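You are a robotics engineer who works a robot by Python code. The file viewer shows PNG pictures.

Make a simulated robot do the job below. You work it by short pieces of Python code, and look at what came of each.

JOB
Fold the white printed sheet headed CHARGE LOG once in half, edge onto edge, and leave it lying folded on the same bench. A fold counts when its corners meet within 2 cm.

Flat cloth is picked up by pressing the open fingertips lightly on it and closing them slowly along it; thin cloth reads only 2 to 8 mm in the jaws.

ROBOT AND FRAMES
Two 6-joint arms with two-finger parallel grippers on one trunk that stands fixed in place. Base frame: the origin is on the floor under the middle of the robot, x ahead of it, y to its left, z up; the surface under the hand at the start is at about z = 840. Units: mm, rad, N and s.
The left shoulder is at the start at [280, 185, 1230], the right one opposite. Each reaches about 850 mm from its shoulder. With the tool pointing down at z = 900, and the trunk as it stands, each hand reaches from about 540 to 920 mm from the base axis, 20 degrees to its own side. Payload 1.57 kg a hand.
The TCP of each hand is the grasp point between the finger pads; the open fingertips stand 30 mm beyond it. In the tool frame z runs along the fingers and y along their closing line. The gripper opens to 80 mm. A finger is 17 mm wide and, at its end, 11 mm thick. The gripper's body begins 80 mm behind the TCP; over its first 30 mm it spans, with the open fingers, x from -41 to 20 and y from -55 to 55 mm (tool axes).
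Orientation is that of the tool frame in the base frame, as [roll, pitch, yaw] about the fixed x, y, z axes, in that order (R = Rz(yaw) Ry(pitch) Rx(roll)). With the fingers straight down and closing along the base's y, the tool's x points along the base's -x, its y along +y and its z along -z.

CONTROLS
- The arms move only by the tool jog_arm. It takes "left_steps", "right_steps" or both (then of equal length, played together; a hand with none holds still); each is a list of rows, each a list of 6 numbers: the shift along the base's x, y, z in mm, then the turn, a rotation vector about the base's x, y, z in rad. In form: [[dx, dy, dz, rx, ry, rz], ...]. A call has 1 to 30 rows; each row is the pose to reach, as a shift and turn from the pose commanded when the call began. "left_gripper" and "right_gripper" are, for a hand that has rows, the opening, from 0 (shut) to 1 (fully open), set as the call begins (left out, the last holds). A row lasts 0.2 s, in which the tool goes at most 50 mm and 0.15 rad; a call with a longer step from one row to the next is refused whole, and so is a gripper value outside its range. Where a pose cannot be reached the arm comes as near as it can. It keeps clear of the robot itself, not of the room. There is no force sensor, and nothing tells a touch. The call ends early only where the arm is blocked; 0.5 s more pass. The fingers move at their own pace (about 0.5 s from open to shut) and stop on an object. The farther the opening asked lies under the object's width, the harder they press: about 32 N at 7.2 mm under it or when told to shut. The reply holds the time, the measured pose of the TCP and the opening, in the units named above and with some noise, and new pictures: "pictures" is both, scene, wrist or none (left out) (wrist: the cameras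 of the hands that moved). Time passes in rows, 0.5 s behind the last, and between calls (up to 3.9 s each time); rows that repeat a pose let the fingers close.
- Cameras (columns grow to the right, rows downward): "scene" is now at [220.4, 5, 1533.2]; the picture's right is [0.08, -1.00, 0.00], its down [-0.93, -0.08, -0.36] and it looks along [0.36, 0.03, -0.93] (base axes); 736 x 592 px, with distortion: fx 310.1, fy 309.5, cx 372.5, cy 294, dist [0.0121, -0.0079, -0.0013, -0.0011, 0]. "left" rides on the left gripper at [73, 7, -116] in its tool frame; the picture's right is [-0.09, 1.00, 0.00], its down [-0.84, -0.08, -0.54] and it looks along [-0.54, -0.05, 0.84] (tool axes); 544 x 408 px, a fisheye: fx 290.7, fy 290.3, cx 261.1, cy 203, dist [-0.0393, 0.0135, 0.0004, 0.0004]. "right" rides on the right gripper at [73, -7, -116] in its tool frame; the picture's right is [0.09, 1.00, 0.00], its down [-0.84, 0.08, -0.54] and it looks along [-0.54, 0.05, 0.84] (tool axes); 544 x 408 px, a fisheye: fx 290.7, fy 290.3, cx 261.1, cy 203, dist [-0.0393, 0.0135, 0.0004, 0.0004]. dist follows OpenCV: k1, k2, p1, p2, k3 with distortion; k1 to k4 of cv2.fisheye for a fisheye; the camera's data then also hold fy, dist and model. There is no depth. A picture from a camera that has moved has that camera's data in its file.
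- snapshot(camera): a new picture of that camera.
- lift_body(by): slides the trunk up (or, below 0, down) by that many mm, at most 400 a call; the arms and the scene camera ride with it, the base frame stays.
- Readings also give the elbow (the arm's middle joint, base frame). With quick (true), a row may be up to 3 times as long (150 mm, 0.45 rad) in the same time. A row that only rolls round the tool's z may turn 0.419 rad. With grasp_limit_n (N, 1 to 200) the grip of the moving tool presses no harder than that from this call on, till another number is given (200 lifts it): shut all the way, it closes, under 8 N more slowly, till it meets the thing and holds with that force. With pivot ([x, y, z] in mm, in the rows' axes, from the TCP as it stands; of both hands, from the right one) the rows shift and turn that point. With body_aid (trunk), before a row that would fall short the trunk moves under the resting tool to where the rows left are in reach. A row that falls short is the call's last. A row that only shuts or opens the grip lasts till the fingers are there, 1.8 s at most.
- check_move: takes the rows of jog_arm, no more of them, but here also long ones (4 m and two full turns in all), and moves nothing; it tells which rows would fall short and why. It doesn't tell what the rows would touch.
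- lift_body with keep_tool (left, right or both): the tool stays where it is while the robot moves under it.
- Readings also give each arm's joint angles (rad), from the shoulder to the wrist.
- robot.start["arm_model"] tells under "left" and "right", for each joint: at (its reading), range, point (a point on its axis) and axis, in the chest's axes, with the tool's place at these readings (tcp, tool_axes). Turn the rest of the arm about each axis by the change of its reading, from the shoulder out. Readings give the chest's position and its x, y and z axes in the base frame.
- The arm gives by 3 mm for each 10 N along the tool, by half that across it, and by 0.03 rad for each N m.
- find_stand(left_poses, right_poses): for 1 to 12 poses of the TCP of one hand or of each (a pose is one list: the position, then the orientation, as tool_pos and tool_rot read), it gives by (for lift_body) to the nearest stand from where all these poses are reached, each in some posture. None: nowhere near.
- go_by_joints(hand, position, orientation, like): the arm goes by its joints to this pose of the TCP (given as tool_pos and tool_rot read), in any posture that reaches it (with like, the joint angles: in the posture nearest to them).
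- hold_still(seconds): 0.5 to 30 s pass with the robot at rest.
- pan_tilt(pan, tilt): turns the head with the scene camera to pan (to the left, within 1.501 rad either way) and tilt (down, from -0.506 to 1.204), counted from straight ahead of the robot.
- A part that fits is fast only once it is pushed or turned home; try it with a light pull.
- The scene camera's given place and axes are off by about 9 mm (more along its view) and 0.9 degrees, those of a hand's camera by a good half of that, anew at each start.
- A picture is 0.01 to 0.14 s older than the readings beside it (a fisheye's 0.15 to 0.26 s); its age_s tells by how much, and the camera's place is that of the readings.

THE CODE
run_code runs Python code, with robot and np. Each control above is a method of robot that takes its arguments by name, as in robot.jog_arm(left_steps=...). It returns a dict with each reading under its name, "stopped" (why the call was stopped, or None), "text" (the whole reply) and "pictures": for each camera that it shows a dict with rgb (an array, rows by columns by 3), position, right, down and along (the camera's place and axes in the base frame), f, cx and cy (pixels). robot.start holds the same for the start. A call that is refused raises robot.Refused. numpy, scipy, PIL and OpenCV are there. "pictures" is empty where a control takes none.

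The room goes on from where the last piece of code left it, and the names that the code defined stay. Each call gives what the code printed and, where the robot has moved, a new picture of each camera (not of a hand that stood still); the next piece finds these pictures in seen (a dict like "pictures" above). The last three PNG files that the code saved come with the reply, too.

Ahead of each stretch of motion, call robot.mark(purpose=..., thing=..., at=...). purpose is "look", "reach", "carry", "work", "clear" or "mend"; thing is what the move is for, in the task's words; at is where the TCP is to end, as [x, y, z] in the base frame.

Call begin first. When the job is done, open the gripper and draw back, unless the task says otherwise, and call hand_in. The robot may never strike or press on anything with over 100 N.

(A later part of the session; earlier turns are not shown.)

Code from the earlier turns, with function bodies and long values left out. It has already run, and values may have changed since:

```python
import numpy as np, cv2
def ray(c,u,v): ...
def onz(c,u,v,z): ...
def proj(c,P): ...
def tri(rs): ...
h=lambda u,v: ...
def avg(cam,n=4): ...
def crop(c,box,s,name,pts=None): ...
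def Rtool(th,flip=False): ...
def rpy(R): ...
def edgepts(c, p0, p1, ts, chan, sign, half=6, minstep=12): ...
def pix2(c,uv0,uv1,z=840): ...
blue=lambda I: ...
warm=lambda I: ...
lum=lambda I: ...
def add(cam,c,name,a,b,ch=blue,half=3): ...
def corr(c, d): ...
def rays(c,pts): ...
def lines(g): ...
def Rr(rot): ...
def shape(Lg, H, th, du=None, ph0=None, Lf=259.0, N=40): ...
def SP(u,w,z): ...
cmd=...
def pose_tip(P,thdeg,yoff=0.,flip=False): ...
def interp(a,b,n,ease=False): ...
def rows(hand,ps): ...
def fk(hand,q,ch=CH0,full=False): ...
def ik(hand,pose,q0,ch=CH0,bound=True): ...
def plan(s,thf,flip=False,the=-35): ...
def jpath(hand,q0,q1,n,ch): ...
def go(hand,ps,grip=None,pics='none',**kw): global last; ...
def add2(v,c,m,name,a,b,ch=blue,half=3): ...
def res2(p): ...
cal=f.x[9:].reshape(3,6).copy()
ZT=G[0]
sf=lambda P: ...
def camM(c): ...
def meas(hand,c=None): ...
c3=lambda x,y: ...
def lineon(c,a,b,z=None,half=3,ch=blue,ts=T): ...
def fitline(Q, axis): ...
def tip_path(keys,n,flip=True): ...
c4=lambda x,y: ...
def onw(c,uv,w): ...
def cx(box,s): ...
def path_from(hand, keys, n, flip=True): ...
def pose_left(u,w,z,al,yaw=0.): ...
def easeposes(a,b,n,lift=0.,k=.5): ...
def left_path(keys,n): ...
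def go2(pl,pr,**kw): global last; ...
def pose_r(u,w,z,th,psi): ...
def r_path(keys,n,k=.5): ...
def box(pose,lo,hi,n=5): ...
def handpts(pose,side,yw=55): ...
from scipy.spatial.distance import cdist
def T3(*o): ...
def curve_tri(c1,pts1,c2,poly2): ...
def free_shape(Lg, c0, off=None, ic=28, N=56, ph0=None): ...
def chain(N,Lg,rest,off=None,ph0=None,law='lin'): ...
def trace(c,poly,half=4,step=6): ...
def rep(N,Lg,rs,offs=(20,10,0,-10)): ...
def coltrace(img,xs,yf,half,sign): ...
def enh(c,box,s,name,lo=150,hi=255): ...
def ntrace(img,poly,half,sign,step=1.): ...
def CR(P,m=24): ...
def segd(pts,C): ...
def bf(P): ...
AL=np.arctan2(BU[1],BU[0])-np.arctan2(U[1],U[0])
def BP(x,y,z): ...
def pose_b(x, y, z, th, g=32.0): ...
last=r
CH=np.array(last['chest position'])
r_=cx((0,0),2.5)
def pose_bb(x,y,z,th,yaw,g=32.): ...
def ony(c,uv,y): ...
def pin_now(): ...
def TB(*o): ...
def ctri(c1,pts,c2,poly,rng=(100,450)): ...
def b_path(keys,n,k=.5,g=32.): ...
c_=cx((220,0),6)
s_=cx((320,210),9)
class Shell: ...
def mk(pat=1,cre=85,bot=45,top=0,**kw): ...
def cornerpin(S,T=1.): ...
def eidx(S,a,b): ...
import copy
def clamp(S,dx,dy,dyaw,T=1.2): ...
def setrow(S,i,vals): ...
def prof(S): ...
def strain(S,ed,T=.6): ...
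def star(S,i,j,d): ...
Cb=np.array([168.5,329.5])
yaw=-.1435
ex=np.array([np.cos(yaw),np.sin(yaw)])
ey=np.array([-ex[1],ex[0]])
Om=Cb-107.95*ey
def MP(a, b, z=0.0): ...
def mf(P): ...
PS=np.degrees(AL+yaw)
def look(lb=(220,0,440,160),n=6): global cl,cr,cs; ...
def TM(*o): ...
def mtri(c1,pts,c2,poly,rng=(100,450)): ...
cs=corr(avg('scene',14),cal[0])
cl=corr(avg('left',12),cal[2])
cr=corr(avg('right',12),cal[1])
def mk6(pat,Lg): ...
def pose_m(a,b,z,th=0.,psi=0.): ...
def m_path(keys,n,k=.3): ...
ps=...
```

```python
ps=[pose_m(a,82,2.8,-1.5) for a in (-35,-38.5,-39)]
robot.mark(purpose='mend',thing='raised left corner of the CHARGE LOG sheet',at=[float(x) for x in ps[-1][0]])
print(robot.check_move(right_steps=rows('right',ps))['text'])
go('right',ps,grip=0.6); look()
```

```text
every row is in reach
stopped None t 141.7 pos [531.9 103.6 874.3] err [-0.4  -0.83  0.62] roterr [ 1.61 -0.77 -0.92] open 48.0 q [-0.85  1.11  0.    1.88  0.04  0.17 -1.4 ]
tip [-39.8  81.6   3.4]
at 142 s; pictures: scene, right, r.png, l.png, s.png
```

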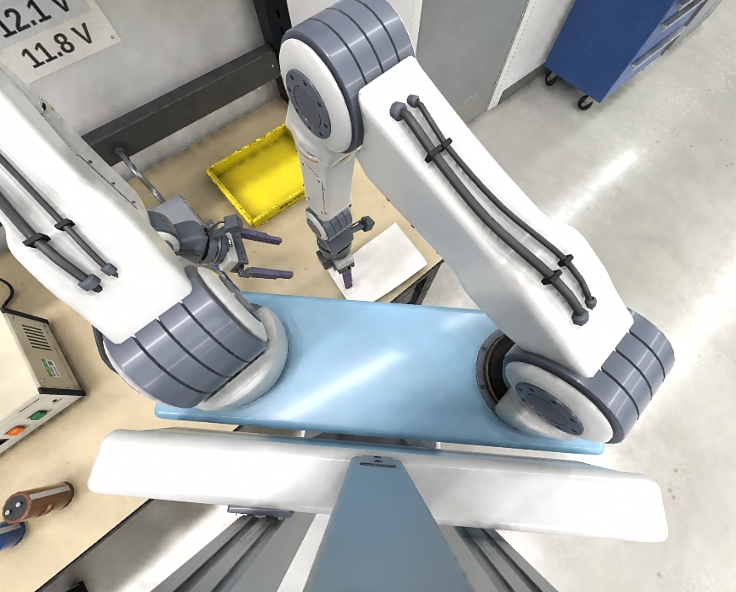

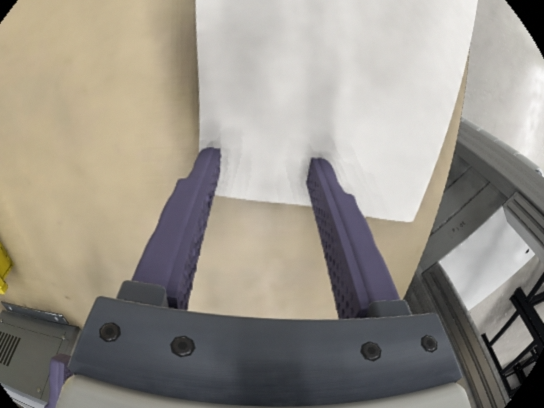

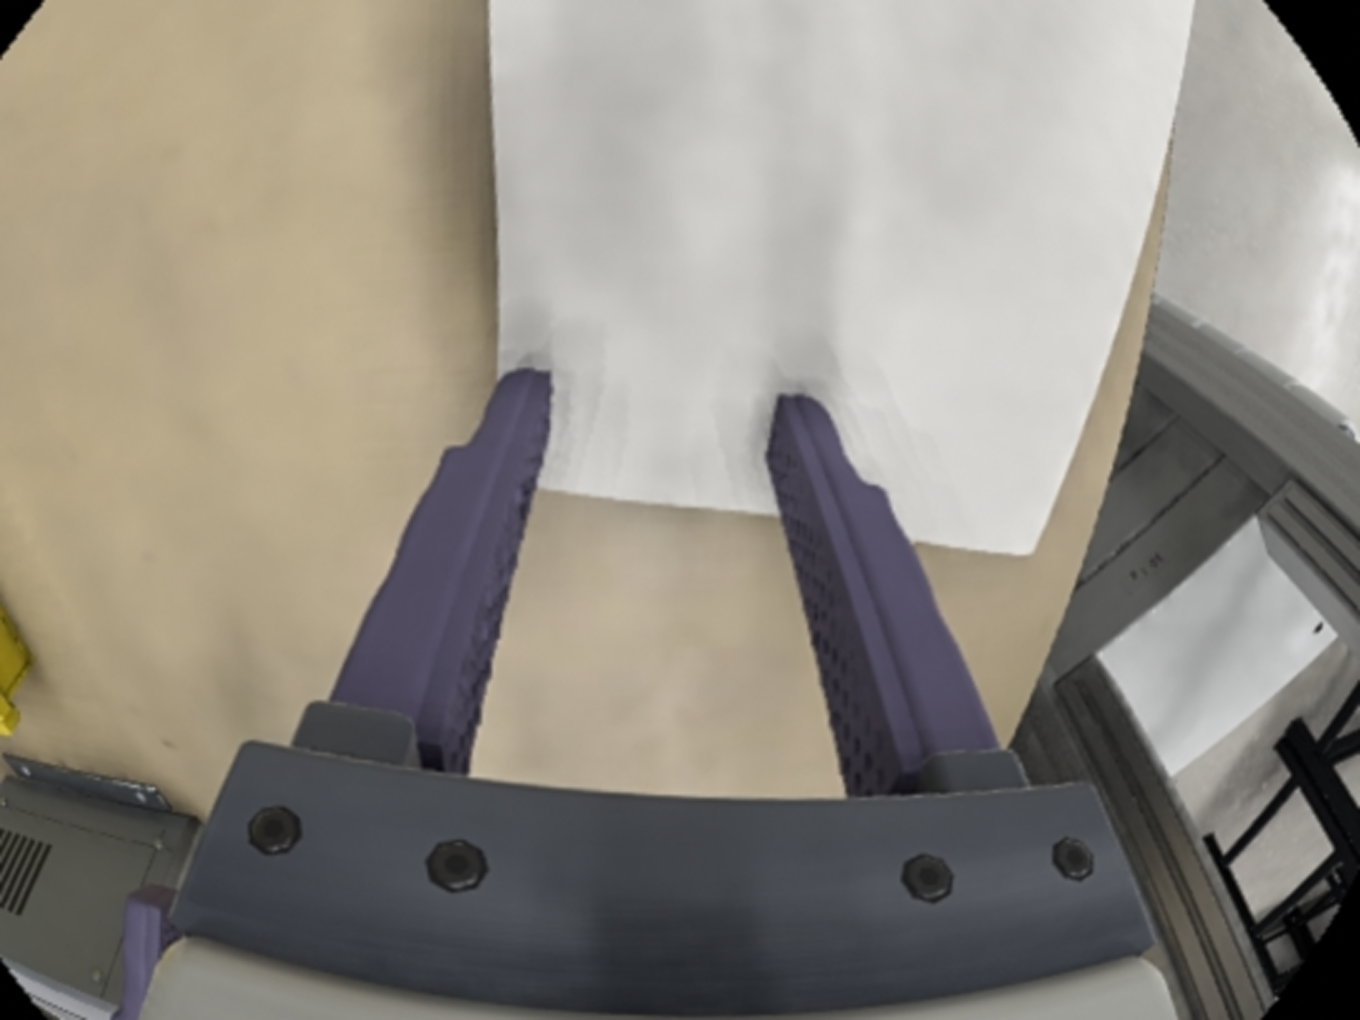

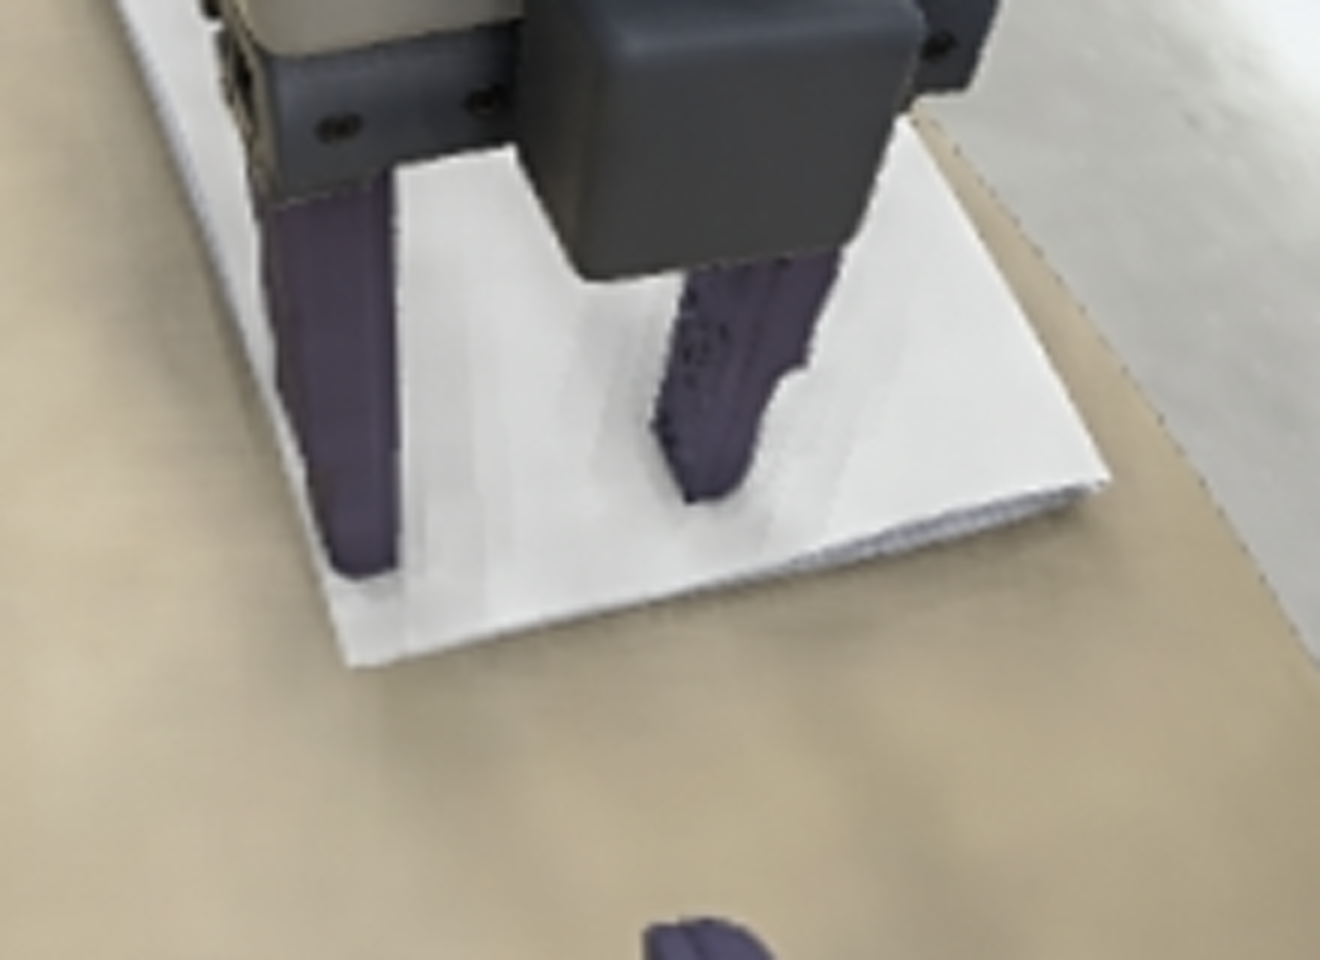

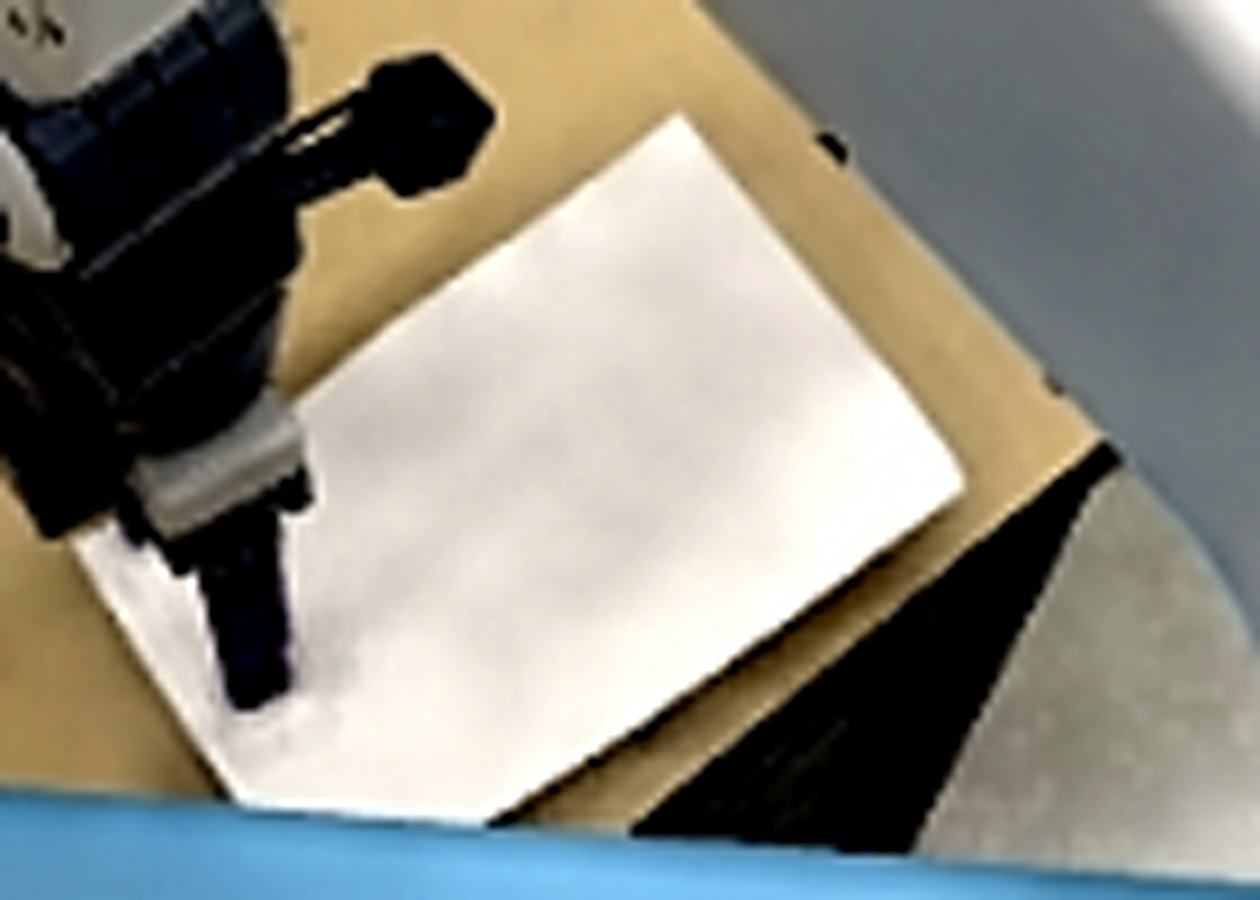

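```python
ps=[pose_m(-39,82,1.6,-.7)]+[pose_m(-39-24*s,82,1.6,-.7) for s in (.12,.32,.55,.78,.94,1)]
robot.mark(purpose='mend',thing='springy fold of the CHARGE LOG sheet',at=[float(x) for x in ps[-1][0]])
print(robot.check_move(right_steps=rows('right',ps))['text'])
go('right',ps); look()
```

```text
every row is in reach
stopped None t 143.8 pos [511.7  90.1 872.6] err [-1.01  0.24  0.11] roterr [1.69 1.73 0.09] open 48.0 q [-0.87  1.1   0.    1.98  0.09  0.07 -1.44]
tip [-63.7  82.9   1.7]
at 144 s; pictures: scene, right, r.png, l.png, s.png
```

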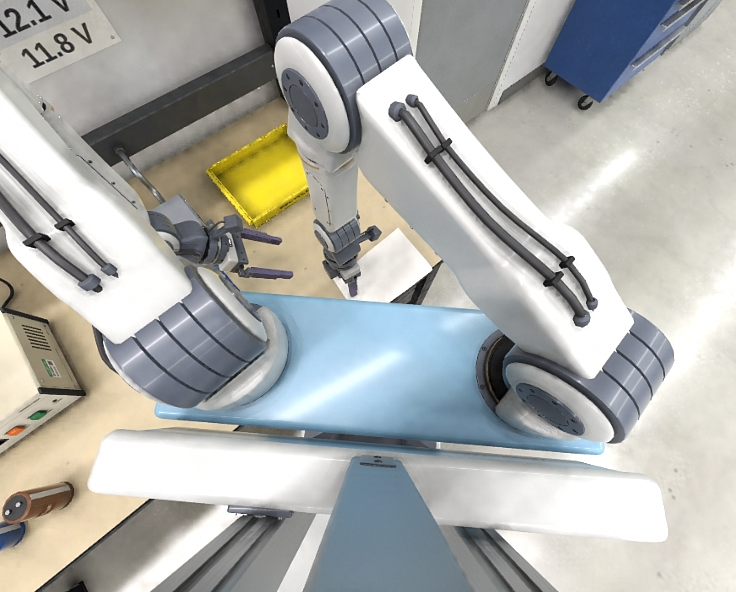

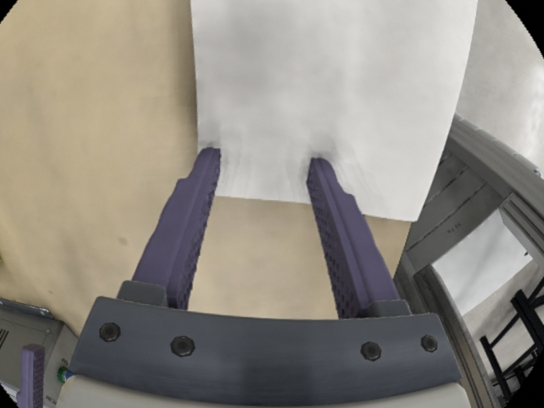

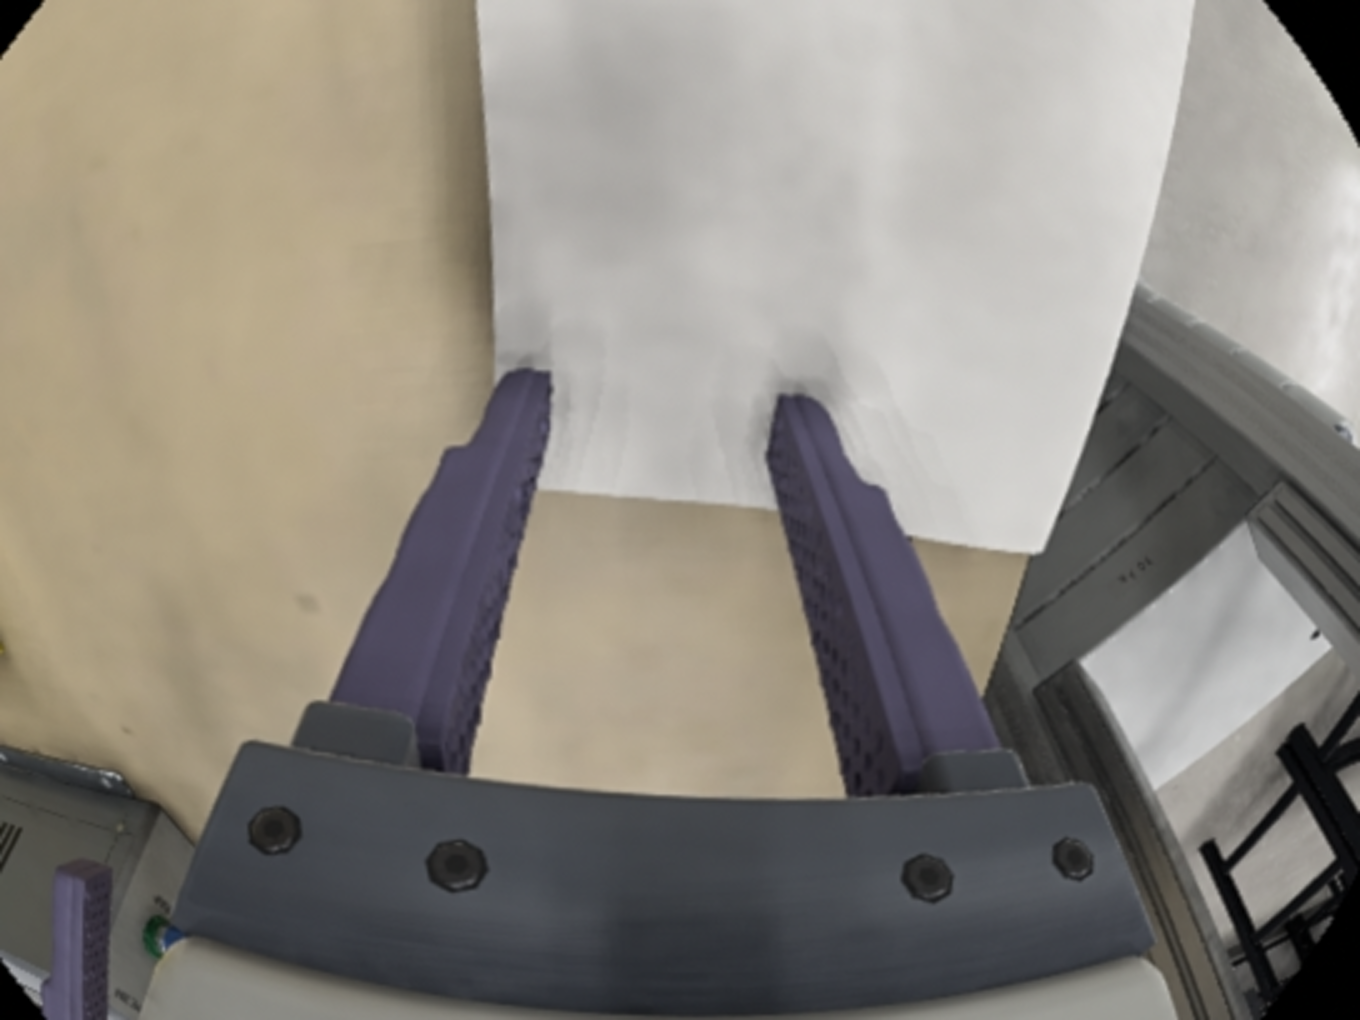

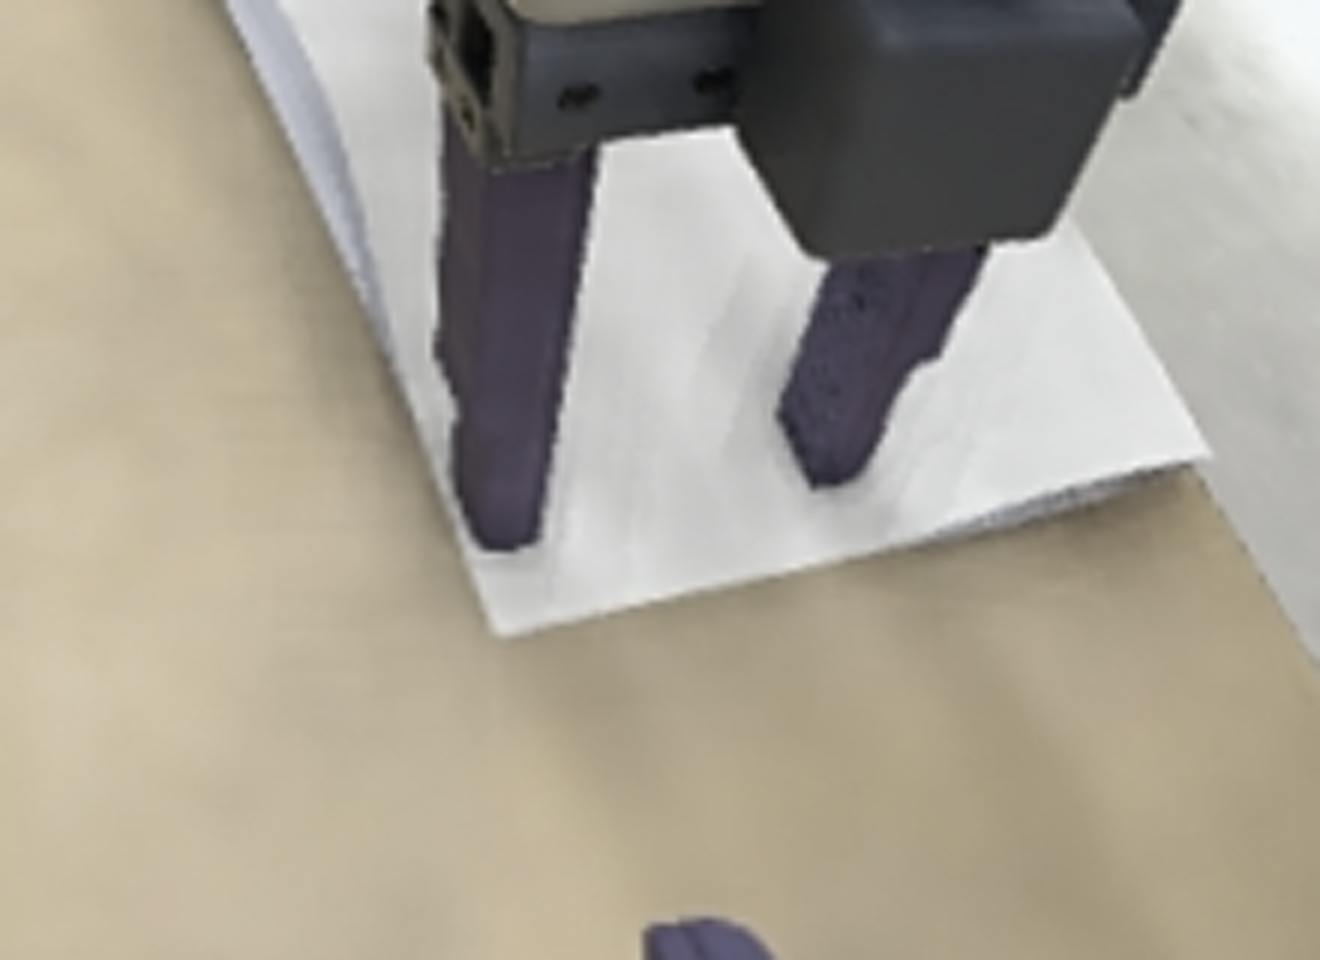

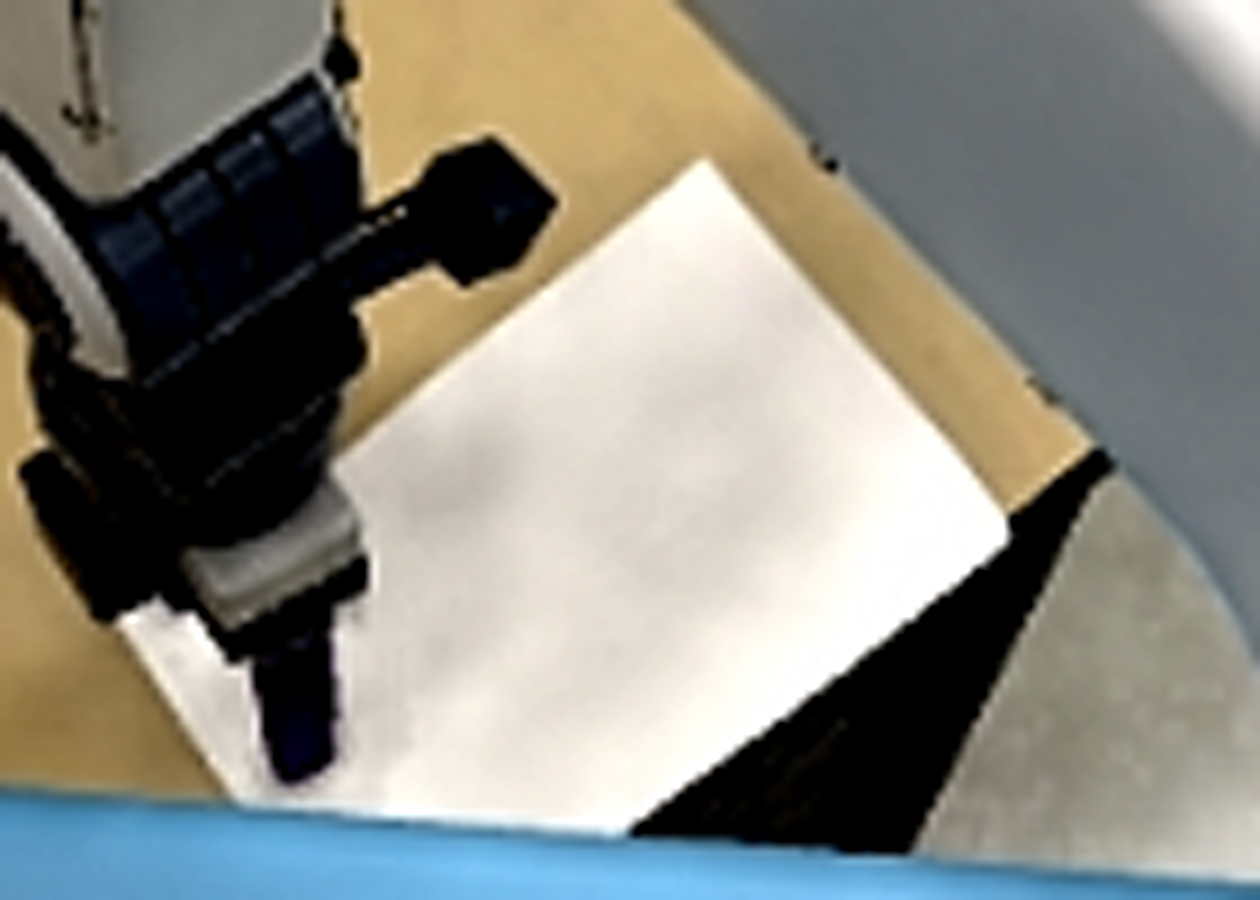

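```python
ps=[pose_m(-63+55*(.3*t+.7*t*t*(3-2*t)),82-8*t,1.6,-.7) for t in np.arange(1,8)/7]+[pose_m(a,b,z,-.7) for a,b,z in [(-8,74,4),(-7.5,74,9),(-5.5,74,17),(-3,74,28),(-1,73,42),(0,72,52),(0,72,55)]]
print(min(cdist(handpts(cmd['left'],'left'),handpts(p,'right')).min() for p in ps))
robot.mark(purpose='mend',thing='folded CHARGE LOG sheet at the bench edge',at=[float(x) for x in ps[-1][0]])
print(robot.check_move(right_steps=rows('right',ps))['text'])
go('right',ps); look((200,0,420,160))
```

```text
56.66579007717987
every row is in reach
stopped None t 147.2 pos [569.5 120.1 924.7] err [ 0.25  0.71 -1.19] roterr [3.3  2.92 0.09] open 48.0 q [-0.81  1.    0.    1.82  0.02  0.34 -1.42]
tip [ 0.6 72.6 53.8]
at 148 s; pictures: scene, right, r.png, l.png, s.png
```

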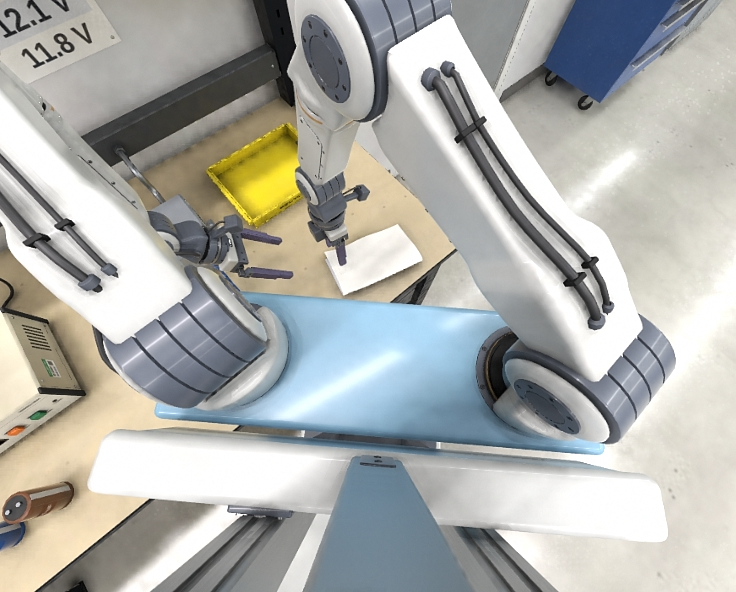

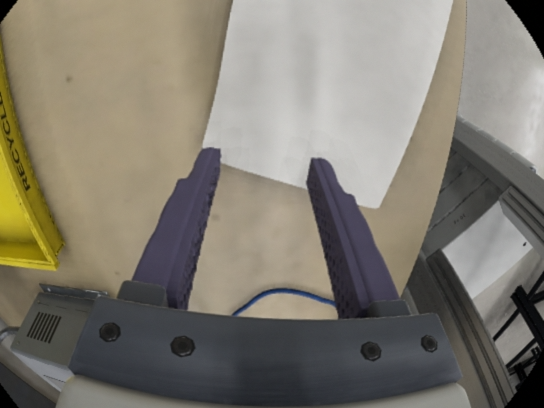

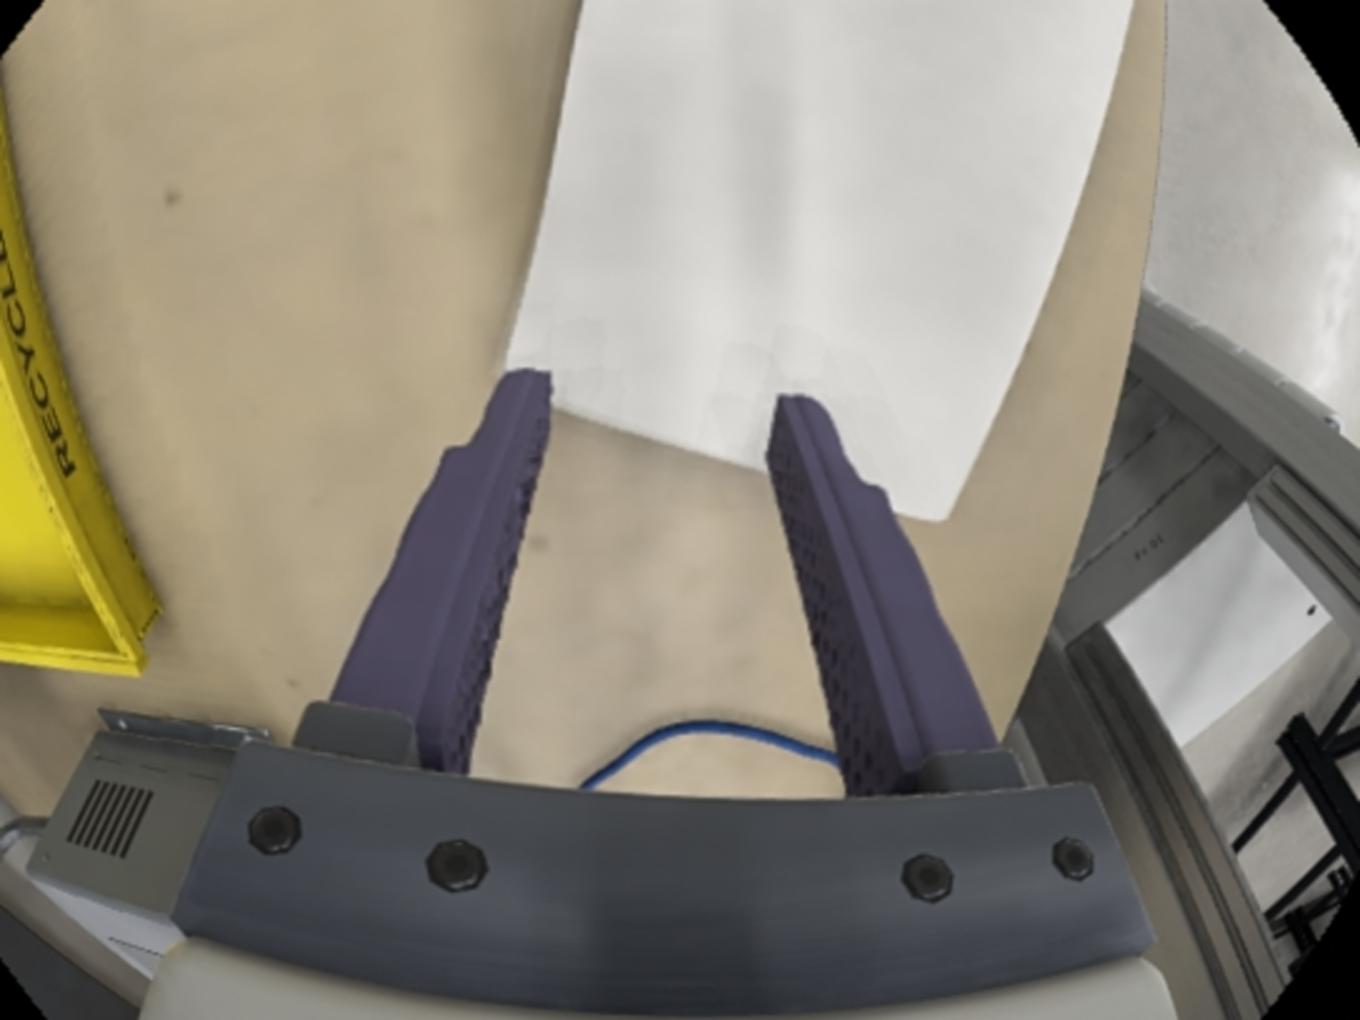

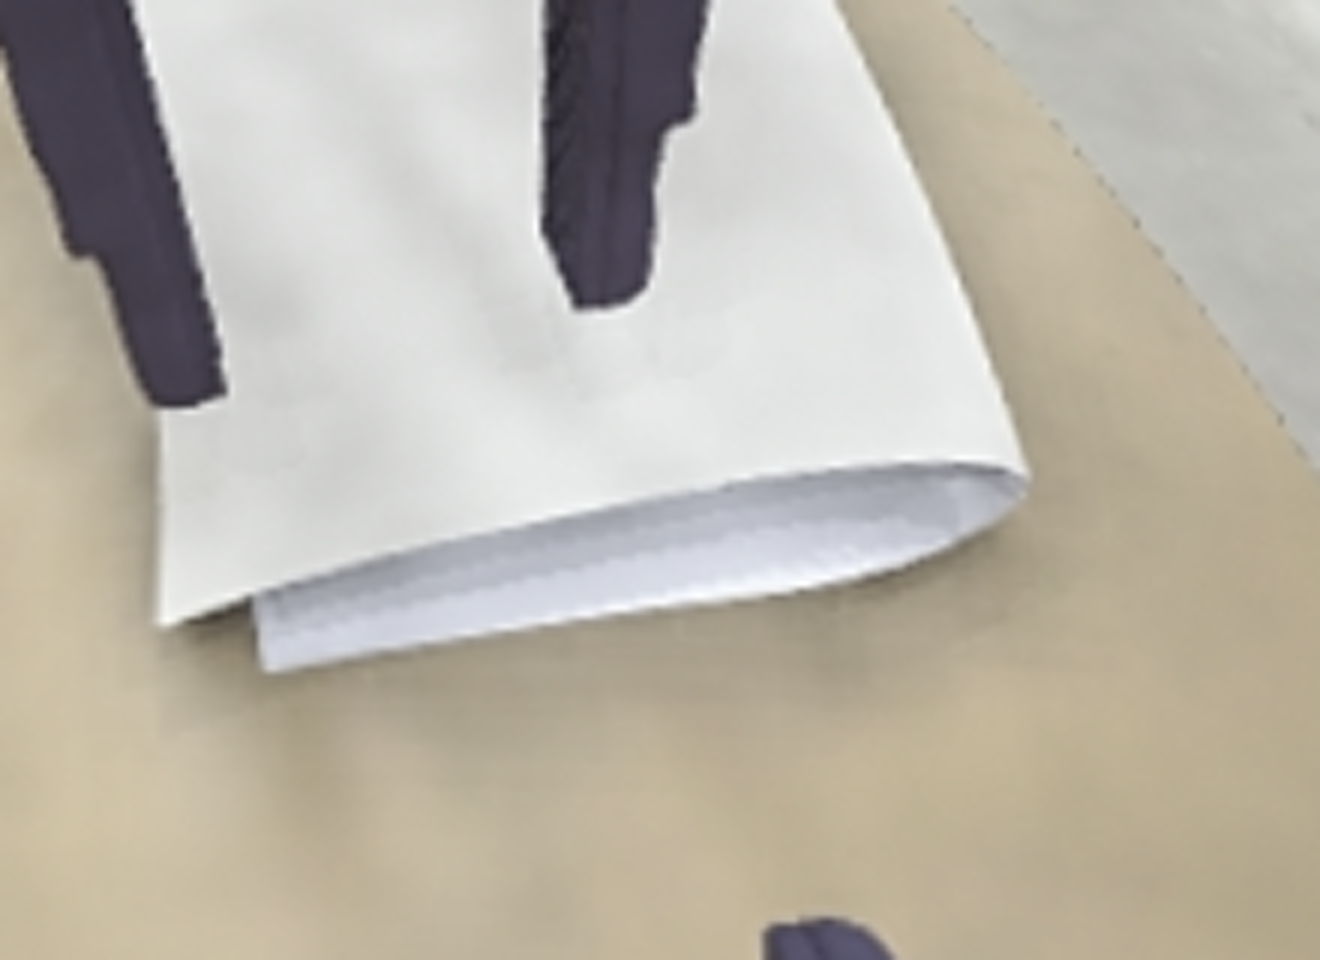

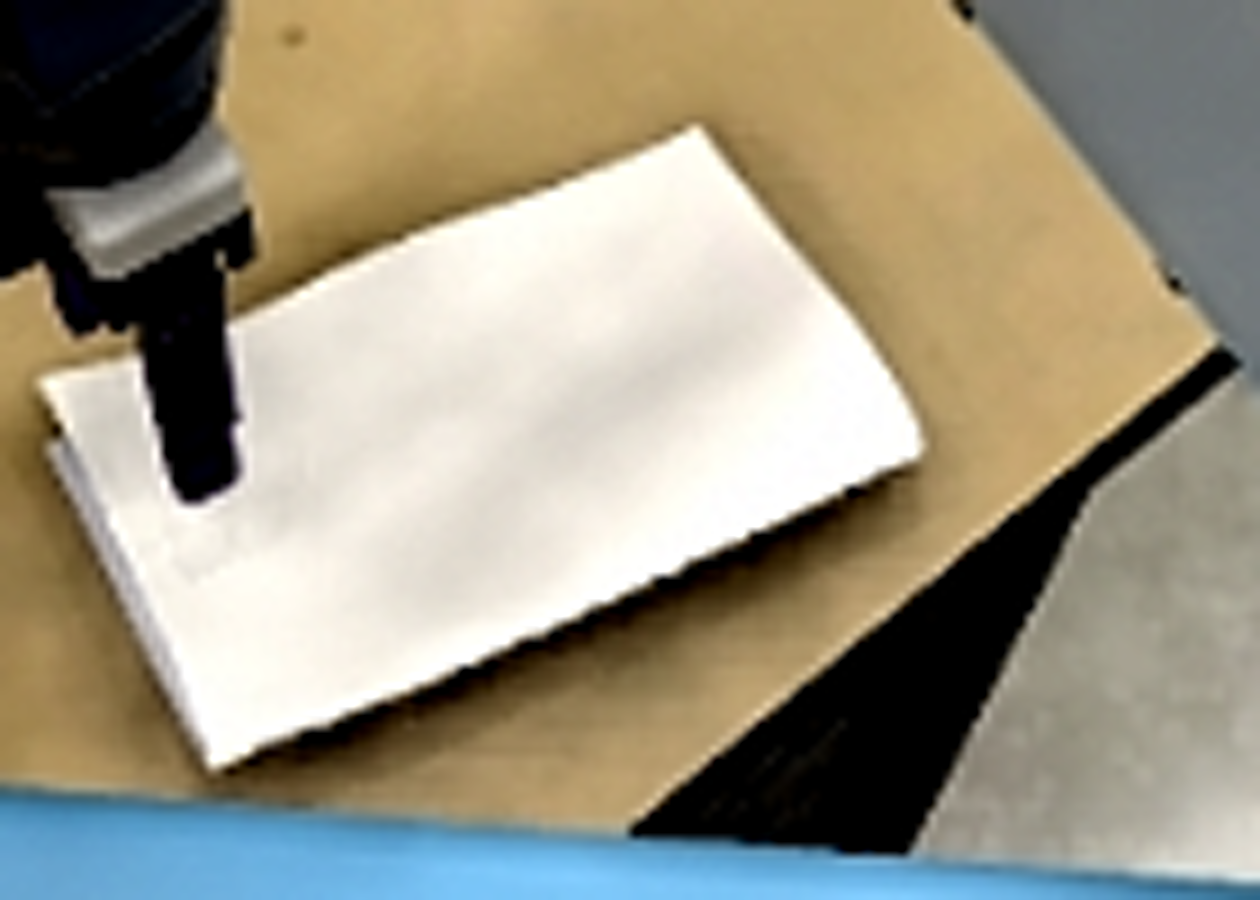

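```python
cs=corr(avg('scene',14),cal[0]); cl=corr(avg('left',12),cal[2]); cr=corr(avg('right',12),cal[1])
F7=dict(cs=cs,cl=cl,cr=cr); c_=cx((200,0),6)
def setframe(side,far):
    global yaw,ex,ey,Om,PS,Cb
    I=cl['rgb'].astype(float)
    e1=ntrace(I[...,2],side,2.5,-1,step=2); P1=np.array([bf(onz(cl,*p,ZT)) for p in e1]); k1=np.polyfit(P1[:,0],P1[:,1],1)
    e2=ntrace(I[...,2],far,2.5,-1,step=1); P2=np.array([bf(onz(cl,*p,ZT)) for p in e2]); yaw=np.arctan(k1[0])
    ex=np.array([np.cos(yaw),np.sin(yaw)]); ey=np.array([-ex[1],ex[0]])
    Cb=ex*(P2[:,:2]@ex).mean()+ey*(P1[:,:2]@ey).mean(); Om=Cb-107.95*ey; PS=np.degrees(AL+yaw); print('yaw',yaw,'C',Cb)
setframe([c_(268,673),c_(500,633),c_(730,601)],[c_(252,600),c_(263,670)])
print('B',TM((cl,c_(160,631)),(cs,s_(36,381))),'C',TM((cl,c_(264,674)),(cs,s_(44,446))))
print('creaseL',TM((cl,c_(1032,482)),(cr,r_(945,521))),TM((cl,c_(1032,482)),(cs,s_(215,775))))
print('A',[mf(onz(cs,*s_(699,124),ZT+z)).round(1) for z in (0,10,20)],'creaseR',[mf(onz(cs,*s_(925,450),ZT+z)).round(1) for z in (25,30,35)])
print('far',mtri(cr,[r_(*p) for p in [(581,3),(565,100),(545,205),(522,305),(507,365)]],cs,[s_(*p) for p in [(36,381),(140,353),(235,318),(330,272),(430,228),(560,182),(699,124)]]))
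print('left edge',mtri(cl,[c_(*p) for p in [(260,590),(400,550),(550,514),(700,484)]],cr,[r_(*p) for p in [(490,390),(553,406),(660,441),(770,471),(900,514),(945,521)]]))
print('left edge s',mtri(cl,[c_(*p) for p in [(260,590),(400,550),(550,514),(700,484),(850,465),(950,461)]],cs,[s_(*p) for p in [(36,381),(75,445),(130,560),(185,690),(215,775)]]))
enh(cs,(365,215,435,275),18,'s.png',130,255)
```

```text
yaw -0.23578802184108658 C [200.07 314.82]
B (array([14.7, 99. ,  4.2]), [0.1, 0.1]) C (array([  0.3, 104.6,  -6.9]), [0.0, 0.0])
creaseL (array([-121.2,  109. ,   32. ]), [1.8, 1.8]) (array([-124.2,  105.2,   22.6]), [0.9, 0.9])
A [array([   6.4, -114.3,    0. ]), array([   1.1, -110.5,   10. ]), array([  -4.3, -106.7,   20. ])] creaseR [array([-127.7, -110.4,   25. ]), array([-129.5, -108.5,   30. ]), array([-131.3, -106.5,   35. ])]
far [[6.9, -9.3, 7.4], [6.1, 17.8, 8.3], [6.9, 47.4, 6.2], [9.1, 76.6, 7.1], [11.1, 94.5, 9.4]]
left edge [[-2.3, 101.8, 16.0], [-23.9, 102.7, 22.1], [-46.2, 103.4, 26.9], [-68.2, 104.0, 30.9]]
left edge s [[-2.1, 98.7, 10.6], [-24.3, 98.7, 15.1], [-47.2, 99.6, 20.5], [-69.5, 101.1, 26.1], [-92.0, 102.8, 29.8], [-107.6, 104.2, 30.9]]
at 148 s; pictures: s.png
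```

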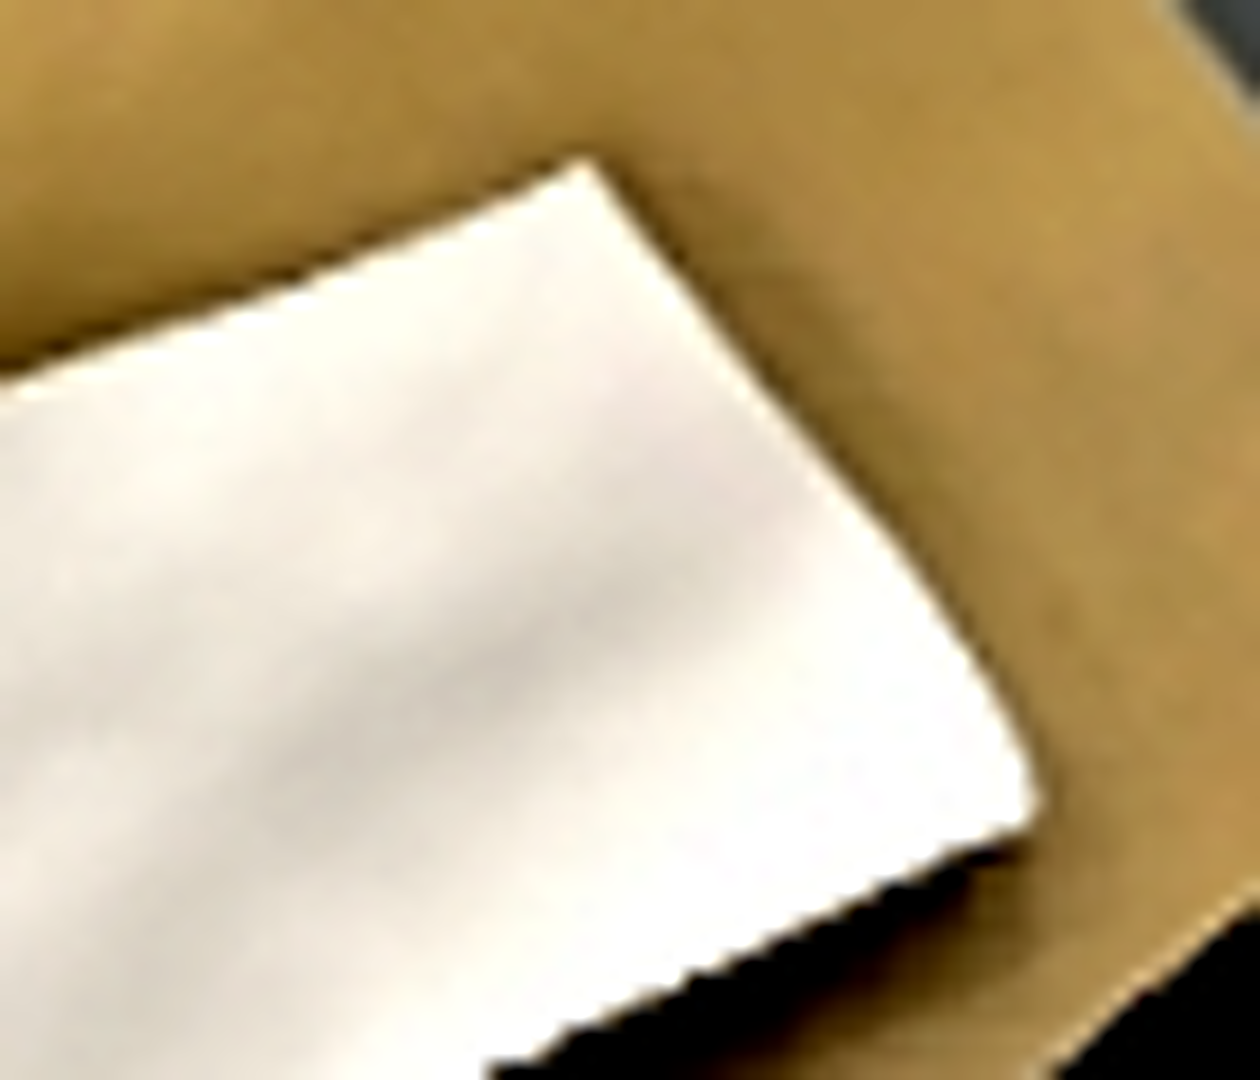

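```python
for pat in (1,2):
  for wpush,hold in ((28,0),(28,1)):
    S=mk6(pat,70); wb=S.wt(82,5); pb=wb@S.x; w=S.wt(279.4,wpush); w2=S.wt(279.4-9,wpush); p=w@S.x; x0=p[0]; print('pat',pat,'hold flat',hold)
    for tgt in (-15,-30,-45,-58):
        xs=(w@S.x)[0]
        S.run(.6,lambda t:[(wb,pb,(1,1,1)),(w,[xs+(tgt-xs)*min(1,1.3*t),p[1],2],(1,1,2))]+([(w2,[0,0,2.5],(0,0,2))] if hold else []))
        S.show(f' push {tgt}')
    prof(S)
```

```text
pat 1 hold flat 0
 push -15 gapL [-13.   5.   6.] gapR [-0.  9.  1.] far z [ 6.  1.  8. 15. 10.  1.  1.] crease z [17. 17. 17. 17. 17. 17. 17.] max 43.0
   turnL [-1, 32, 103, 57, 0, 1] turnR [0, 29, 126, 32, 4, 1] v 25.3
 push -30 gapL [-27.  11.   7.] gapR [-4. 14.  1.] far z [ 7.  1.  8. 17. 12.  3.  1.] crease z [14. 13. 13. 12. 12. 12. 13.] max 46.0
   turnL [-1, 25, 89, 76, 0, 2] turnR [0, 21, 122, 33, 13, 2] v 20.4
 push -45 gapL [-39.  16.   7.] gapR [-8. 20.  2.] far z [ 7.  1. 11. 23. 17.  6.  1.] crease z [12. 10.  9.  8.  7.  7.  7.] max 46.0
   turnL [-1, 22, 73, 95, 0, 3] turnR [0, 12, 119, 40, 16, 1] v 39.2
 push -58 gapL [-49.  23.   7.] gapR [-10.  26.  10.] far z [ 7.  1. 15. 30. 25. 14. 10.] crease z [9. 7. 5. 4. 3. 2. 3.] max 42.0
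   turnL [-1, 18, 58, 111, 0, 4] turnR [-1, 5, 113, 45, 19, 0] v 37.5
   topL z [ 9. 42. 38. 22.  7.] mid [ 4. 38. 39. 36. 30.] topR z [ 3. 29. 30. 21. 10.] span 86.0 125.0
pat 1 hold flat 1
 push -15 gapL [-14.   5.   1.] gapR [-0.  9.  1.] far z [ 1. -1.  8. 16. 11.  1.  1.] crease z [16. 16. 16. 16. 17. 17. 17.] max 41.0
   turnL [-1, 30, 106, 58, 0, 3] turnR [0, 28, 126, 32, 3, 1] v 16.4
 push -30 gapL [-28.  11.   1.] gapR [-3. 14.  1.] far z [ 1. -1.  8. 18. 12.  3.  1.] crease z [12. 12. 12. 12. 12. 13. 14.] max 44.0
   turnL [-1, 23, 92, 77, 1, 5] turnR [0, 21, 123, 33, 10, 2] v 49.6
 push -45 gapL [-41.  16.   1.] gapR [-9. 21.  2.] far z [ 1. -1. 11. 24. 17.  6.  1.] crease z [10.  9.  8.  7.  7.  7.  8.] max 45.0
   turnL [-1, 20, 76, 97, 1, 6] turnR [0, 12, 118, 40, 15, 0] v 27.1
 push -58 gapL [-51.  22.   1.] gapR [-10.  26.  11.] far z [ 1. -1. 15. 31. 26. 15. 11.] crease z [8. 6. 5. 4. 3. 3. 4.] max 41.0
   turnL [-1, 17, 60, 113, 1, 7] turnR [-1, 6, 112, 44, 19, 0] v 33.0
   topL z [ 8. 41. 35. 18.  1.] mid [ 4. 38. 39. 36. 31.] topR z [ 4. 29. 30. 21. 11.] span 85.0 126.0
pat 2 hold flat 0
 push -15 gapL [-12.  -6.   1.] gapR [-4.  2. 19.] far z [ 1.  1. 17. 29. 26. 17. 19.] crease z [20. 19. 18. 17. 16. 15. 14.] max 44.0
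   turnL [0, 35, 100, 60, 1, -1] turnR [0, 23, 117, 33, 2, 0] v 24.9
 push -30 gapL [-27.  -5.   1.] gapR [-7.  8. 31.] far z [ 1.  1. 21. 37. 37. 29. 31.] crease z [15. 14. 13. 12. 12. 11. 11.] max 47.0
   turnL [-1, 26, 88, 82, 1, -1] turnR [0, 18, 113, 34, 3, 0] v 9.5
 push -45 gapL [-42.  -5.   1.] gapR [-19.   9.  47.] far z [ 1.  1. 22. 39. 43. 42. 47.] crease z [10.  9.  8.  7.  6.  6.  6.] max 52.0
   turnL [-2, 18, 74, 102, 1, -1] turnR [-1, 11, 105, 24, 21, 9] v 35.6
 push -58 gapL [-54.   0.   1.] gapR [-24.  16.  56.] far z [ 1.  1. 24. 44. 50. 50. 56.] crease z [7. 6. 4. 3. 3. 3. 4.] max 59.0
   turnL [-2, 12, 59, 119, 1, -1] turnR [-3, 8, 100, 24, 21, 10] v 53.9
   topL z [ 7. 40. 33. 17.  1.] mid [ 3. 38. 49. 50. 44.] topR z [ 4. 34. 55. 59. 56.] span 86.0 115.0
pat 2 hold flat 1
 push -15 gapL [-12.  -6.   1.] gapR [-4.  2. 18.] far z [ 1. -1. 16. 27. 24. 15. 18.] crease z [19. 18. 17. 16. 15. 14. 14.] max 42.0
   turnL [0, 33, 104, 57, 1, -1] turnR [0, 23, 118, 33, 2, 0] v 25.1
 push -30 gapL [-27.  -6.   1.] gapR [-7.  8. 29.] far z [ 0. -1. 19. 35. 35. 27. 29.] crease z [14. 13. 12. 12. 11. 11. 11.] max 45.0
   turnL [-1, 24, 91, 80, 1, -1] turnR [0, 18, 114, 35, 3, 0] v 9.5
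 push -45 gapL [-41.  -5.   1.] gapR [-20.   9.  46.] far z [ 1. -1. 20. 37. 42. 41. 46.] crease z [8. 7. 6. 6. 5. 6. 6.] max 52.0
   turnL [-2, 15, 77, 100, 1, -1] turnR [-2, 11, 106, 25, 22, 9] v 23.6
 push -58 gapL [-54.  -3.   1.] gapR [-27.  15.  57.] far z [ 1. -0. 23. 43. 50. 51. 57.] crease z [6. 4. 2. 2. 1. 2. 2.] max 60.0
   turnL [-2, 10, 60, 119, 1, -1] turnR [-4, 7, 100, 25, 22, 10] v 35.4
   topL z [ 6. 39. 32. 16.  1.] mid [ 2. 37. 48. 49. 43.] topR z [ 2. 33. 55. 60. 57.] span 85.0 113.0
at 148 s; pictures: none, as the robot has not moved
```

```python
def lkey(a,b,z,al,yw=None):
    u,w,_=sf(MP(a,b)); return (u,w,z,al,np.radians(PS)-.03 if yw is None else yw)
p,R=cmd['right']; a0,b0,z0=mf(p+R@[0,0,30.]); psi0=np.degrees(AL-.1435)-PS; print(a0,b0,z0,psi0)
pl=left_path([(-25,185,85,41,-.22),lkey(-55,168,48,50),lkey(-80,128,15,55),lkey(-82,106,5,55)],10)+[pose_left(*lkey(-82,101.5,2.5,55)),pose_left(*lkey(-82,101,-1,55)),pose_left(*lkey(-82,101,-3,55))]
pr=m_path([(a0,b0,z0,-.7,psi0),(38,78,44,0,psi0*.6),(56,84,22,0,psi0*.2),(57,85,4,0,0)],13)
print([round(cdist(handpts(a,'left'),handpts(b,'right')).min()) for a,b in zip(pl,pr)])
push=[pose_m(a,85,4) for a in (40,20,0,-15)]
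print([round(cdist(handpts(pl[-1],'left'),handpts(b,'right')).min()) for b in push])
print('lowest left body',min((handpts(a,'left')[:343+512,2]-ZT).min() for a in pl))
print(robot.check_move(left_steps=rows('left',pl+[pl[-1]]*4),right_steps=rows('right',pr+push))['text'])
ql=np.array(last['left_joint angles'])
for a in pl[::3]:
    ql,e=ik('left',a,ql,CH); print(ql.round(2),round(e,1))
print(np.array([mf(x) for x in fk('left',ql,CH,True)[2]]).round())
```

```text
-30.81703888012824 79.04896335218189 55.0 5.287714151105423
[84, 84, 81, 76, 69, 58, 46, 38, 34, 34, 35, 35, 35]
[18, 2, 5, 2]
lowest left body 33.470966559222916
every row is in reach
[ 0.84  1.04  0.    2.39  1.52  0.68 -0.42] 0.0
[ 0.9   1.23  0.    2.4   1.66  0.77 -0.67] 0.0
[ 0.86  1.45  0.    2.34  1.74  0.89 -0.82] 0.0
[ 0.69  1.53  0.    2.31  1.88  1.01 -0.84] 0.0
[ 0.66  1.56  0.    2.28  1.9   1.03 -0.84] 0.0
[[-244.  285.  327.]
 [-244.  285.  427.]
 [-146.  297.  428.]
 [  83.  323.  396.]
 [  51.  320.  302.]
 [ -76.  305.  150.]
 [ -78.  248.  110.]]
at 148 s; pictures: scene
```

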